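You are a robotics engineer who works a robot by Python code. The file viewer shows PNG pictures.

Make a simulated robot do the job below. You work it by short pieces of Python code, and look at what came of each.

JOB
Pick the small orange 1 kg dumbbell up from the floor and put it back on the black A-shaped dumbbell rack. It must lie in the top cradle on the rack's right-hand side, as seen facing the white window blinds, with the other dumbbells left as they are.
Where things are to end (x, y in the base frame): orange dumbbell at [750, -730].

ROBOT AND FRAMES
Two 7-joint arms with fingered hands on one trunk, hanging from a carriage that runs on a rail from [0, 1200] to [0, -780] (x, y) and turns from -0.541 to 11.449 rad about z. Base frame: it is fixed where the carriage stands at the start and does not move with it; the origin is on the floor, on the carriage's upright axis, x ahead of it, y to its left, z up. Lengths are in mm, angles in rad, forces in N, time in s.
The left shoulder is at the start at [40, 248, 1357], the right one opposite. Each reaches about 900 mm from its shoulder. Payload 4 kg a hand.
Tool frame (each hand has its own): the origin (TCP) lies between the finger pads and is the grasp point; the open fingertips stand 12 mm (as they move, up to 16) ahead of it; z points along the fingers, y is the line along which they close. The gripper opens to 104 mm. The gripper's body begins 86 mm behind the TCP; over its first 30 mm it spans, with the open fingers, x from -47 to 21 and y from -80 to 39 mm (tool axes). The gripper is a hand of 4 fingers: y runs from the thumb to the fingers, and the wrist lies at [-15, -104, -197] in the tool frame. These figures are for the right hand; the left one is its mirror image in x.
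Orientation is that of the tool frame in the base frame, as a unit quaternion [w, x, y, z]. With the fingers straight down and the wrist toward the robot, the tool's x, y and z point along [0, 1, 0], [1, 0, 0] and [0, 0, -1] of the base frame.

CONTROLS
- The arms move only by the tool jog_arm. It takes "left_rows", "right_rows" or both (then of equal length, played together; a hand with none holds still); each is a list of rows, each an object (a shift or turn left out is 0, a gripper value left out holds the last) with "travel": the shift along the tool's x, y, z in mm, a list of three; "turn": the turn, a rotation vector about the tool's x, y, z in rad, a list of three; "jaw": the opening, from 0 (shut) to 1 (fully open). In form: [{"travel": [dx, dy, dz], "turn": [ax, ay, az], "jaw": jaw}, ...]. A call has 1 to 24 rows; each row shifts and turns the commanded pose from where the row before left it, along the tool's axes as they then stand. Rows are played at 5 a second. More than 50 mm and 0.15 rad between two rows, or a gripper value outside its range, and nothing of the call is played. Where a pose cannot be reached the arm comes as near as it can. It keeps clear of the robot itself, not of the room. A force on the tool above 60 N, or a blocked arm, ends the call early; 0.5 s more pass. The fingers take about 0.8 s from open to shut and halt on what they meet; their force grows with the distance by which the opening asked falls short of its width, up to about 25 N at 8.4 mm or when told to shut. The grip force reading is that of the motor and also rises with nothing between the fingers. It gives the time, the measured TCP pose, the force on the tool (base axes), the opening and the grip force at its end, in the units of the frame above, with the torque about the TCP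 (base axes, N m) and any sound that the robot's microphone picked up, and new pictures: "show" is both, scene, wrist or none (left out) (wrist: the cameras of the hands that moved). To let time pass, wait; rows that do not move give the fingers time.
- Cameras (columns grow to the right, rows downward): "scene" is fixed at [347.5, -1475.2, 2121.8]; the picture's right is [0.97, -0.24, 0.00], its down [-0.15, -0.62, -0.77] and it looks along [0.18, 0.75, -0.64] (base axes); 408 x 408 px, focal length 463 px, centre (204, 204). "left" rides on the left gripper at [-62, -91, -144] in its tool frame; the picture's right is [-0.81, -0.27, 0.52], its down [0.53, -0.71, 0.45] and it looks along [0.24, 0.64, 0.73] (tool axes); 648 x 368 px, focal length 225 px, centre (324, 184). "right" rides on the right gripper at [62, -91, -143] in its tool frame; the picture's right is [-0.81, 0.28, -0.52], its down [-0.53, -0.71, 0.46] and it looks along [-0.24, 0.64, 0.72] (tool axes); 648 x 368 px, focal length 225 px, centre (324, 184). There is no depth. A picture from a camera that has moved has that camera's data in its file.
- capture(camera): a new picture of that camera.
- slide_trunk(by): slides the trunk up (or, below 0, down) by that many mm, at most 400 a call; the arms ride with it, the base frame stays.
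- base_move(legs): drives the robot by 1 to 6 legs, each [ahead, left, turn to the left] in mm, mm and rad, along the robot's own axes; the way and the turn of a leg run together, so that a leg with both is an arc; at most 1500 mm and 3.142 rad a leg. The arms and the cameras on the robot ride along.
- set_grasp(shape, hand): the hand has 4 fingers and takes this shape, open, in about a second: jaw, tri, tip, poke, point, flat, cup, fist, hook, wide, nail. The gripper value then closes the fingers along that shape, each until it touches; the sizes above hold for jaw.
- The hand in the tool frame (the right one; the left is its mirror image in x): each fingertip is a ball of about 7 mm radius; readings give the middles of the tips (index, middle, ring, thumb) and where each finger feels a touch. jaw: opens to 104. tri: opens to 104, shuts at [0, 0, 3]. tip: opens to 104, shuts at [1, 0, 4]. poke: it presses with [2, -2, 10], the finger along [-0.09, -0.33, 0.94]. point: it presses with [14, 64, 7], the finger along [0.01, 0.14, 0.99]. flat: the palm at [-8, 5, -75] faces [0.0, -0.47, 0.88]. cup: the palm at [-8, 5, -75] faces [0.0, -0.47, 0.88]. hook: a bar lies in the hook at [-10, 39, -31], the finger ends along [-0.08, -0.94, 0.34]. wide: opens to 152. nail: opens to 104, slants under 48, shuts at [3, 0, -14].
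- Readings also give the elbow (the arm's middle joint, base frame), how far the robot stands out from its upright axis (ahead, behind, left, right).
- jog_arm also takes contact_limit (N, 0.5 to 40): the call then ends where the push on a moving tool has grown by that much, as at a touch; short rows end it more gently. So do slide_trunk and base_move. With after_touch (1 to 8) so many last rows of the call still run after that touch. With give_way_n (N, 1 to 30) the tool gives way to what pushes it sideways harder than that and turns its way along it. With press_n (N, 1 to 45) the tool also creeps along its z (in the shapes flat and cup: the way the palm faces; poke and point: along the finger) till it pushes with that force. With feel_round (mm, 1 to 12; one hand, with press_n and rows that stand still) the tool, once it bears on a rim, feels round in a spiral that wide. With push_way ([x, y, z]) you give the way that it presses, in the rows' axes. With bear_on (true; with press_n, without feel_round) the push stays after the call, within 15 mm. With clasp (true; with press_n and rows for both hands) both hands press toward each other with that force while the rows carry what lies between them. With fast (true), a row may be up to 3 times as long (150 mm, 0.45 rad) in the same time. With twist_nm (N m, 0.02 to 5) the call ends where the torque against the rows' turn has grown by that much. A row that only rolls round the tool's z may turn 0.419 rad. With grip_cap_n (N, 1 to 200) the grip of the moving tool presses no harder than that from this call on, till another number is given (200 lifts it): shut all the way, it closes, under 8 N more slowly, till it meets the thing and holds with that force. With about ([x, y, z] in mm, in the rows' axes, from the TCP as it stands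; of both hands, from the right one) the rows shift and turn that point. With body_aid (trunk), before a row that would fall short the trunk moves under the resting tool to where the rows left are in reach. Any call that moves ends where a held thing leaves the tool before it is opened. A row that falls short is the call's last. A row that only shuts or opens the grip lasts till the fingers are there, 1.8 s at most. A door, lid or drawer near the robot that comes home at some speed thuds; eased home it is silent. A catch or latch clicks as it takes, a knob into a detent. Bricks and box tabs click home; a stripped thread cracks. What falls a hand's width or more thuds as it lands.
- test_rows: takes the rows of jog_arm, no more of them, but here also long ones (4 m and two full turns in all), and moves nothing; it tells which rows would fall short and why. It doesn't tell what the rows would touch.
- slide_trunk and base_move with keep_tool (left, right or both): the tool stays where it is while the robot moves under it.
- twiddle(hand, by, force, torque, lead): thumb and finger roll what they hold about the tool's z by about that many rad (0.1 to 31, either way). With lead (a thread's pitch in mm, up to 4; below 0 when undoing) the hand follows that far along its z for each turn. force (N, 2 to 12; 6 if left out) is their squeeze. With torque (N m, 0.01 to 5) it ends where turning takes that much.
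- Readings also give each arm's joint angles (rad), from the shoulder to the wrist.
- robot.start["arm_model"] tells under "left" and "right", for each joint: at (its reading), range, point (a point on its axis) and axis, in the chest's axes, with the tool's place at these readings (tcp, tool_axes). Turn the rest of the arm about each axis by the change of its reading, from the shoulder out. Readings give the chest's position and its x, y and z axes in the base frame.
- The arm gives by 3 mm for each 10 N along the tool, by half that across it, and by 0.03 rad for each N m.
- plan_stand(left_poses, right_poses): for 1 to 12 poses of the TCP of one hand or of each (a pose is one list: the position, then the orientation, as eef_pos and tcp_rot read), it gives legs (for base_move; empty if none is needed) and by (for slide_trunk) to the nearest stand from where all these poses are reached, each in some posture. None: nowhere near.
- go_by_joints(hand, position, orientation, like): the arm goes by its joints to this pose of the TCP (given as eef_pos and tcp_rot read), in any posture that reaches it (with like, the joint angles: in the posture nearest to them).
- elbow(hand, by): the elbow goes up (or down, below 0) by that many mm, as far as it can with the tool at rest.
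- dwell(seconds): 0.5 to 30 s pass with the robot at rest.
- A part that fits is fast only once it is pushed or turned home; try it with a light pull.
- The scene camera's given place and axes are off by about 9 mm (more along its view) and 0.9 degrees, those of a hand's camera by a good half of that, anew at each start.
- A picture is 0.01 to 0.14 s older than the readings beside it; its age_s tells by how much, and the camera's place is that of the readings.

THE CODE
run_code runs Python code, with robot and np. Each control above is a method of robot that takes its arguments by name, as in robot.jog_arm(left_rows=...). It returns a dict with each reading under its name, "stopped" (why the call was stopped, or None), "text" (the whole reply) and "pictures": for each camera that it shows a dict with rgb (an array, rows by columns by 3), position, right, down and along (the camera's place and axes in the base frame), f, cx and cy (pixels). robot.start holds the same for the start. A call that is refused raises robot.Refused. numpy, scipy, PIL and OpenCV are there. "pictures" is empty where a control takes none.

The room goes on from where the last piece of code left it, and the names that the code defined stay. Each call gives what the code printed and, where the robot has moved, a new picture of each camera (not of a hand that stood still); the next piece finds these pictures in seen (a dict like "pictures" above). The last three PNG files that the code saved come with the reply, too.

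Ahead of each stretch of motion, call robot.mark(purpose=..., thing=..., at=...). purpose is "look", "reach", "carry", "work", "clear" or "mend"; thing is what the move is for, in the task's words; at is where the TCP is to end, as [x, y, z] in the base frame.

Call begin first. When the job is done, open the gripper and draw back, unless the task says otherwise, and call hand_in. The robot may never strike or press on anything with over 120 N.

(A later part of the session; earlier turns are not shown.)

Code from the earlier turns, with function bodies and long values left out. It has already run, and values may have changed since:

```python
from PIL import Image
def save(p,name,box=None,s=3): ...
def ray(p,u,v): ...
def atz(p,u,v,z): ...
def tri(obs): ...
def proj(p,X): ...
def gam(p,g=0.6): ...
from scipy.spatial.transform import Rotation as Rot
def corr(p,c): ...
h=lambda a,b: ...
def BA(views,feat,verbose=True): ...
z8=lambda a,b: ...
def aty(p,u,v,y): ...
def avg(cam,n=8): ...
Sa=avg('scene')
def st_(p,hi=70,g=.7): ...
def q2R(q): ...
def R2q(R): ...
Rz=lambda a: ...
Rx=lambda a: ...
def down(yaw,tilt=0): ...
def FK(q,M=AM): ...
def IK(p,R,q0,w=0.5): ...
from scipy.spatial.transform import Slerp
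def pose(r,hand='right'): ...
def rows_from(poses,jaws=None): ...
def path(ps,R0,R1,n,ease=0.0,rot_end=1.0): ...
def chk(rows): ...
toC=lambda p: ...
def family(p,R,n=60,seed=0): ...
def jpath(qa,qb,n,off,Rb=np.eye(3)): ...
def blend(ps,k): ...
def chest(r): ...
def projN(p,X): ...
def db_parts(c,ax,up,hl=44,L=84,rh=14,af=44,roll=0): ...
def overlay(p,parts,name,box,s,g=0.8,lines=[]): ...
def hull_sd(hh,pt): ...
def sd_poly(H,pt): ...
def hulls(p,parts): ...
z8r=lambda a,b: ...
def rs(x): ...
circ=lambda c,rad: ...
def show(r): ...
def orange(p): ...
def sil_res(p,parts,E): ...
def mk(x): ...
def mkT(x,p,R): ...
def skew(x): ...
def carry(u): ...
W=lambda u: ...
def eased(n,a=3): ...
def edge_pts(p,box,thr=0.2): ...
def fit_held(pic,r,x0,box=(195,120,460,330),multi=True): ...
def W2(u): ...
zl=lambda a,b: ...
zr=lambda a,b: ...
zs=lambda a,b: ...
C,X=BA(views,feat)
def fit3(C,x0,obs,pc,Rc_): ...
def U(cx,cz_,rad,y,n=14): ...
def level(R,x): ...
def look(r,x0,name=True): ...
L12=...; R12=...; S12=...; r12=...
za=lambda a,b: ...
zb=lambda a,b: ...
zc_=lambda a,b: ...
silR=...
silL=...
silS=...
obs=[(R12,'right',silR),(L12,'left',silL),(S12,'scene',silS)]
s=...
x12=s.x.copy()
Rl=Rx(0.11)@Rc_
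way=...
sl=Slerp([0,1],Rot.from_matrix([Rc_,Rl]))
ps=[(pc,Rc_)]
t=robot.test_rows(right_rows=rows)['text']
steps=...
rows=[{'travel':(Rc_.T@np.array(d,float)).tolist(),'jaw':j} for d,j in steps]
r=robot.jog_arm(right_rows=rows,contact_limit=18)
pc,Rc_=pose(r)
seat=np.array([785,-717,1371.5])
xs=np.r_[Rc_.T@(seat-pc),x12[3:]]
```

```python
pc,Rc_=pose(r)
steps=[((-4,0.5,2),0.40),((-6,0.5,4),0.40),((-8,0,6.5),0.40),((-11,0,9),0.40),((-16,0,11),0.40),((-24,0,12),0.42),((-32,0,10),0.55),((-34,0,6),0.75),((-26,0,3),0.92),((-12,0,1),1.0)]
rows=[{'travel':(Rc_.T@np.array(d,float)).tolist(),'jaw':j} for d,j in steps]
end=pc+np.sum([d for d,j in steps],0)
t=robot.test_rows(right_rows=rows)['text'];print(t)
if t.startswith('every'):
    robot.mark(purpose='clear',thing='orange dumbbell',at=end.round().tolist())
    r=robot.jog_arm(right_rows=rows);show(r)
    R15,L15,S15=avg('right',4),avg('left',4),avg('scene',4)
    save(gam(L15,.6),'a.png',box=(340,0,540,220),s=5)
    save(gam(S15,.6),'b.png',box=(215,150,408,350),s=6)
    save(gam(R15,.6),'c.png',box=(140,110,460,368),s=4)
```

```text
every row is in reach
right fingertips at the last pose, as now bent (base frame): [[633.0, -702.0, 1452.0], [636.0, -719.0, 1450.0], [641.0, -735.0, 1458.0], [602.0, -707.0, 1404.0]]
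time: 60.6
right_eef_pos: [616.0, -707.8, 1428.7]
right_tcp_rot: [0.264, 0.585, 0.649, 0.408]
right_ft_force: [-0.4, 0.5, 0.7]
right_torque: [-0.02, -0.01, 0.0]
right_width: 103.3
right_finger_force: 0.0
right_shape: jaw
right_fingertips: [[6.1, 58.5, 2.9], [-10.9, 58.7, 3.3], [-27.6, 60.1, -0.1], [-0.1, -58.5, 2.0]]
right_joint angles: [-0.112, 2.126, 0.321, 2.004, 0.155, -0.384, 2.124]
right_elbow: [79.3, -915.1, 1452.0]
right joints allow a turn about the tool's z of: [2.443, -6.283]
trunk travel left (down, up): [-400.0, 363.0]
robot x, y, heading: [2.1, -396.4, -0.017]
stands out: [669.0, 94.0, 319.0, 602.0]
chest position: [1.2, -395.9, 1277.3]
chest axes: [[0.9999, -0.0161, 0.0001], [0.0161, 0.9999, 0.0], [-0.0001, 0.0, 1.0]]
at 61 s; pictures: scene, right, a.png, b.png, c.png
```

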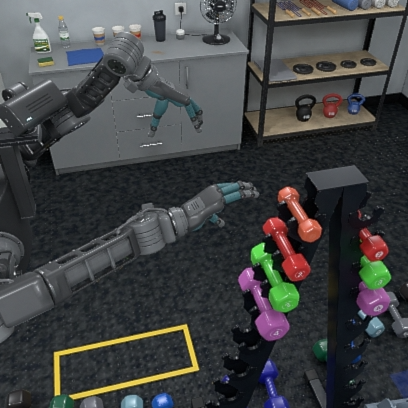

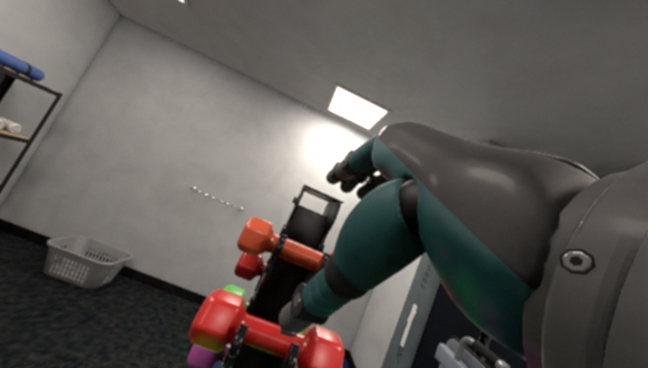

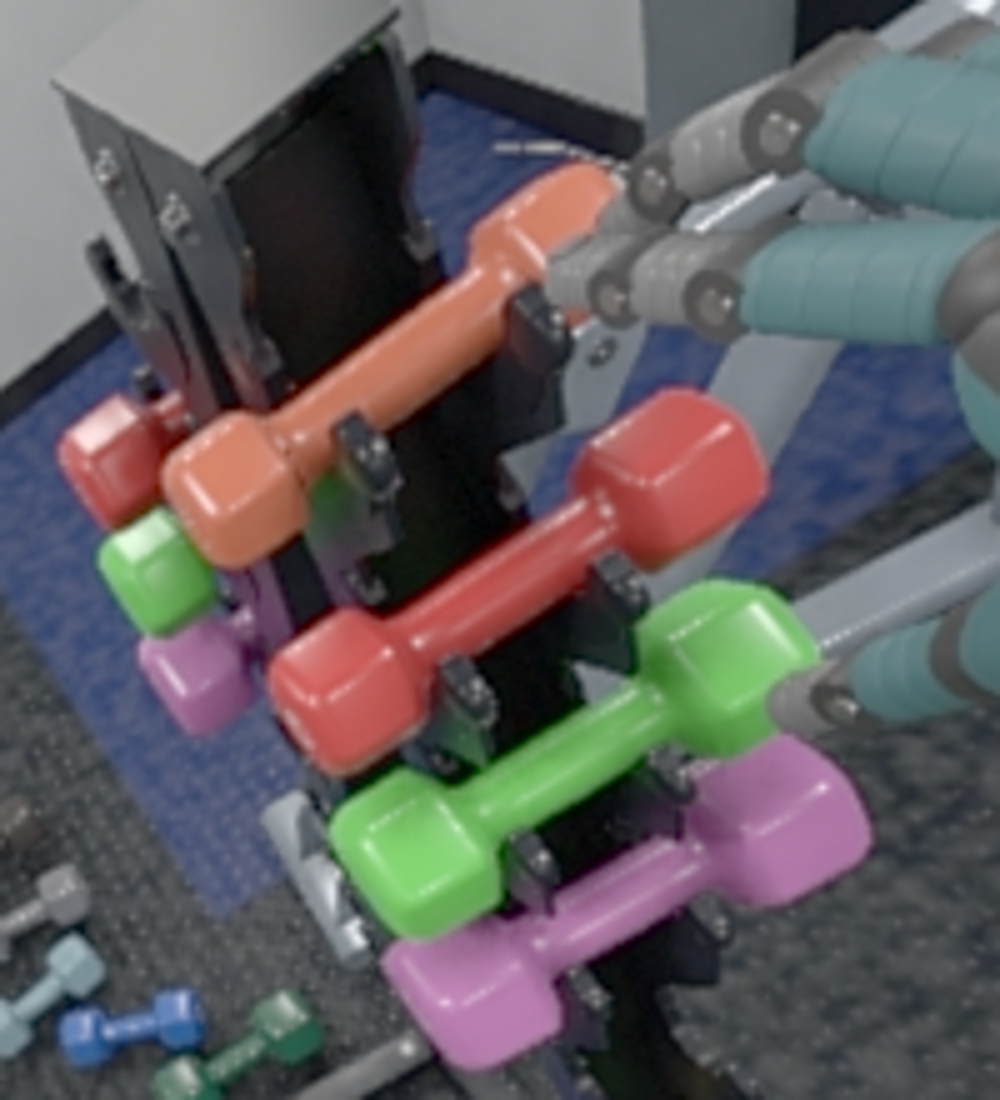

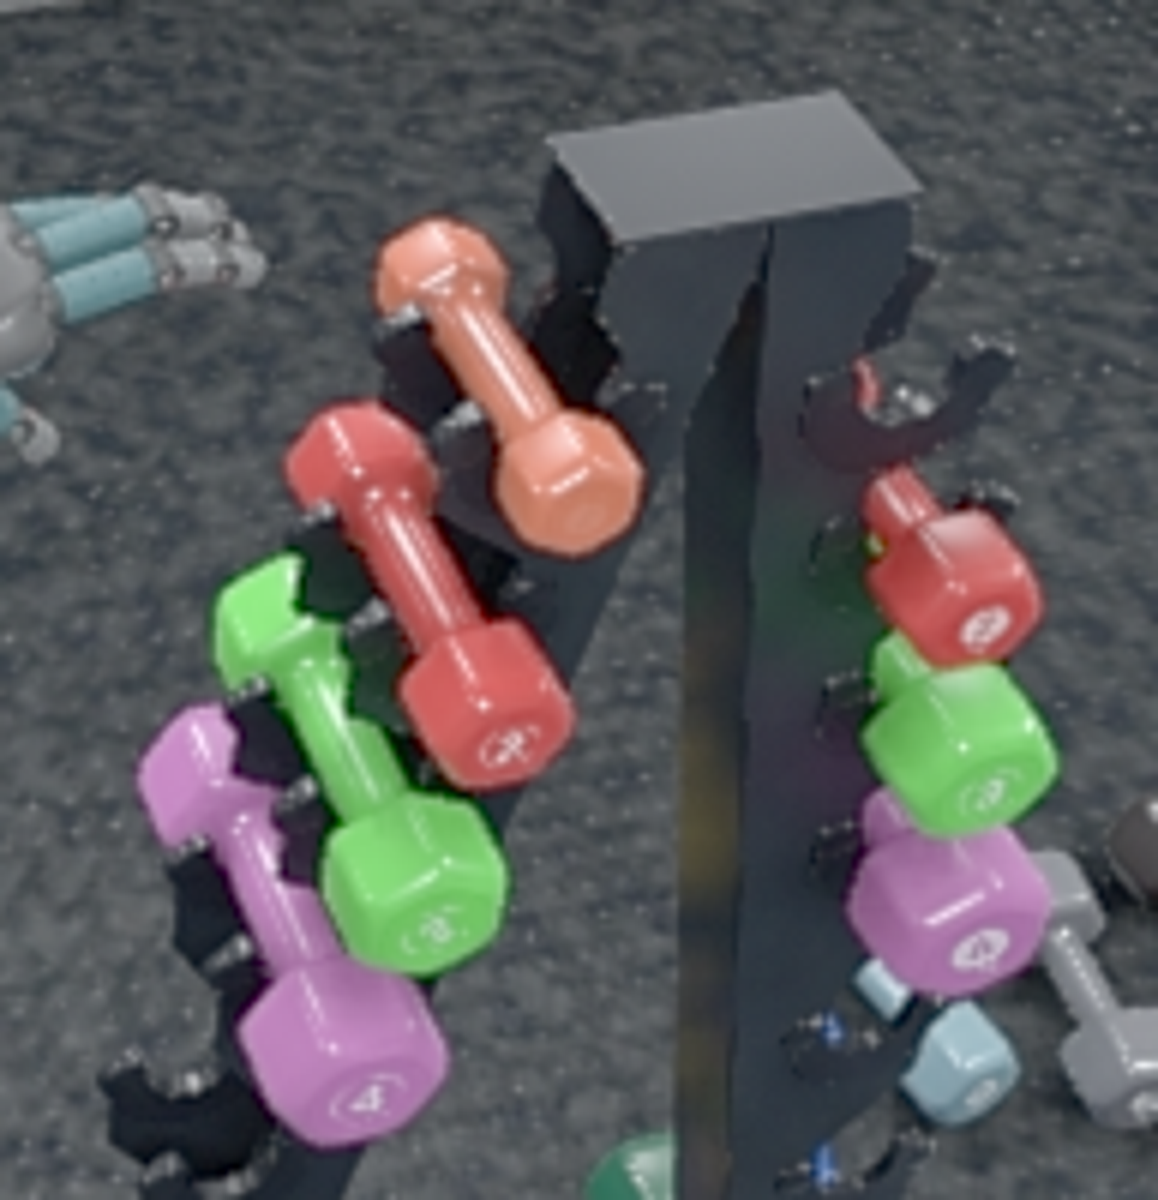

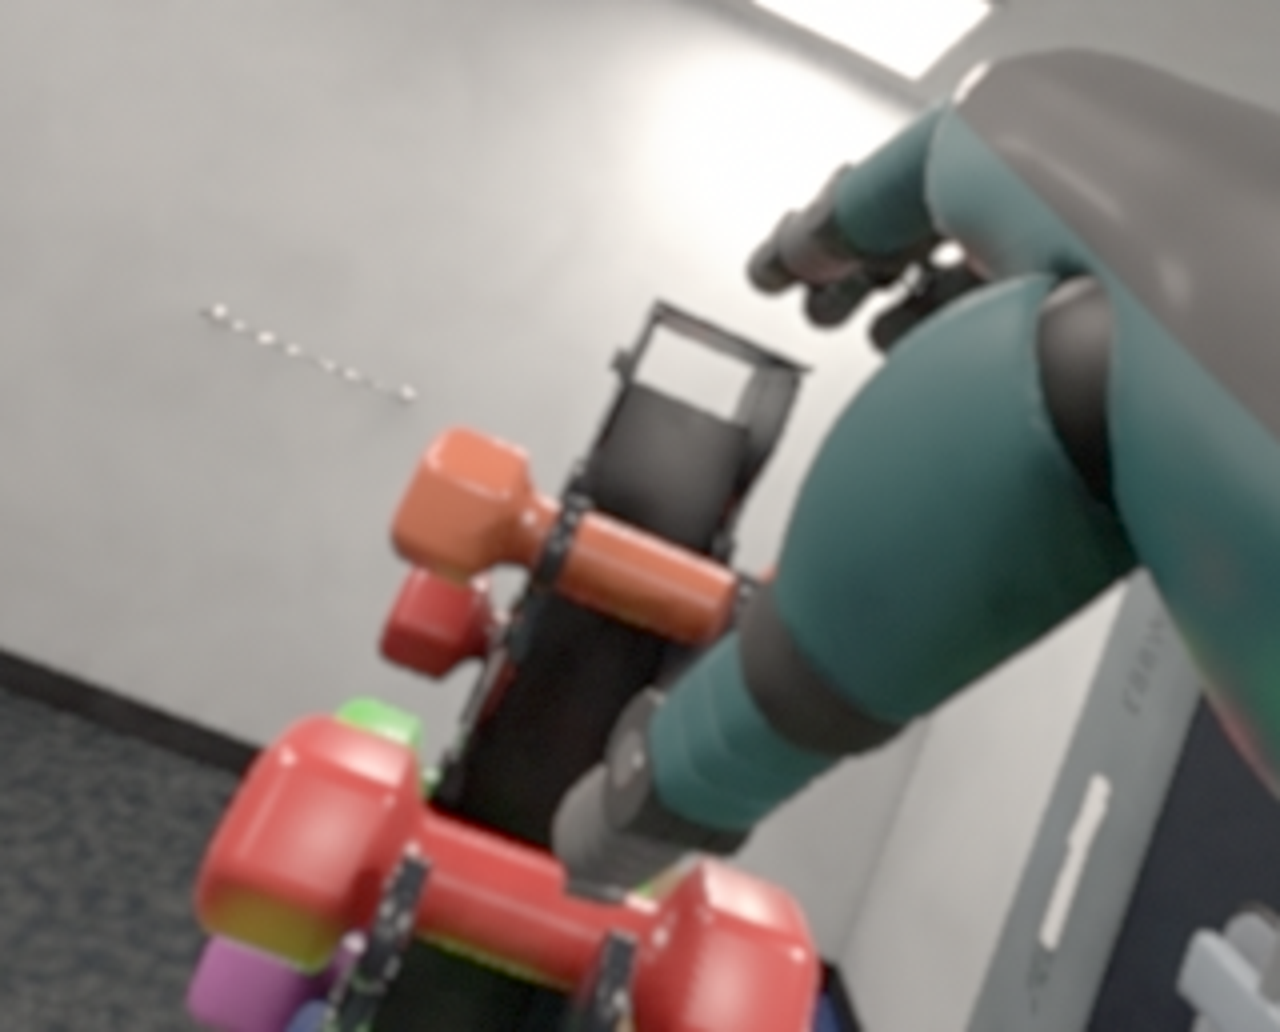

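```python
Sx,Lx=corr(S15,C['scene']),corr(L15,C['left'])
a,_=tri([(Sx,215+442/6,150+278/6),(Lx,340+236/5,490/5)]);b,_=tri([(Sx,215+570/6,150+482/6),(Lx,340+550/5,240/5)])
print(a,b,(a+b)/2)
d=np.abs(S15['rgb']-Sa['rgb']).max(2)
Image.fromarray(np.clip(d*4,0,255).astype(np.uint8)).resize((1020,1020)).save('a.png')
```

```text
[ 780.3 -650.5 1375.8] [ 782.8 -779.6 1378. ] [ 781.55 -715.05 1376.9 ]
at 61 s; pictures: a.png
```

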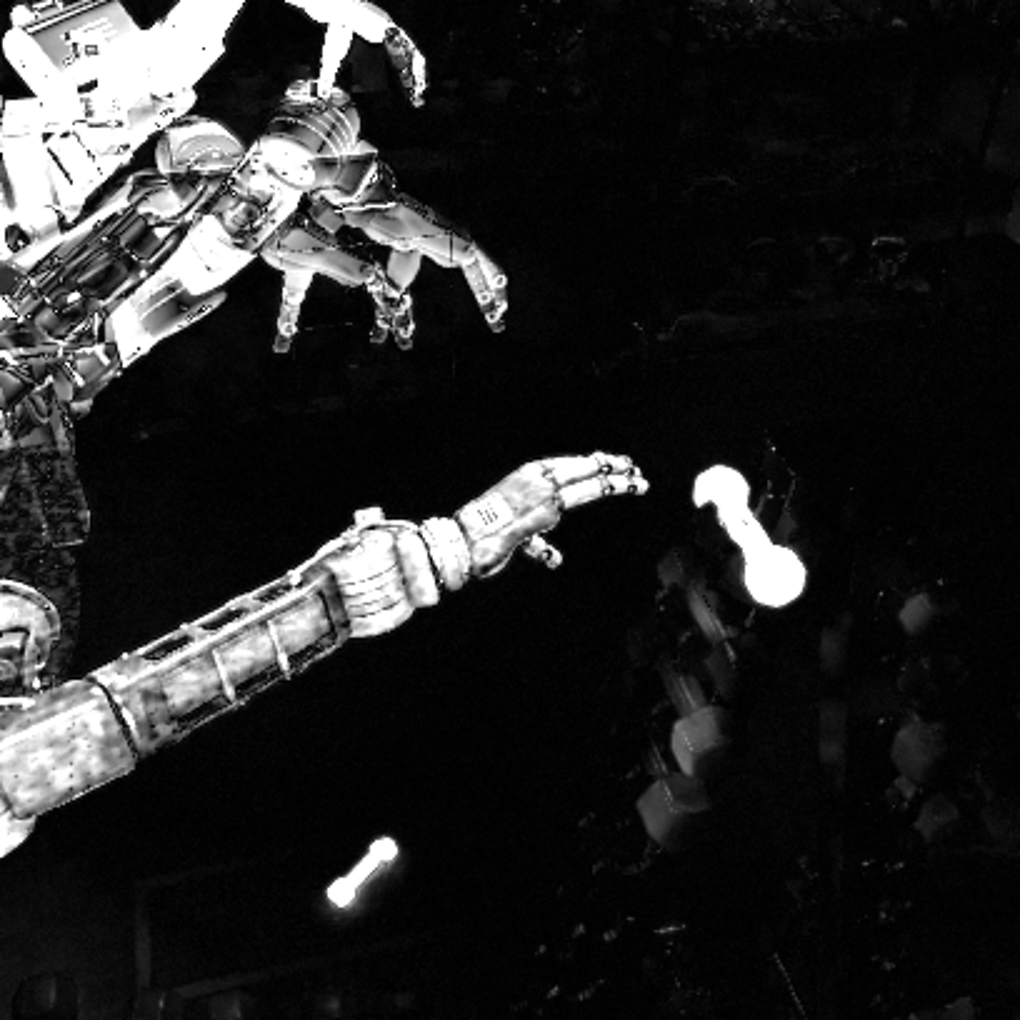

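Request:
hand_in()

```text
Handed in.
```

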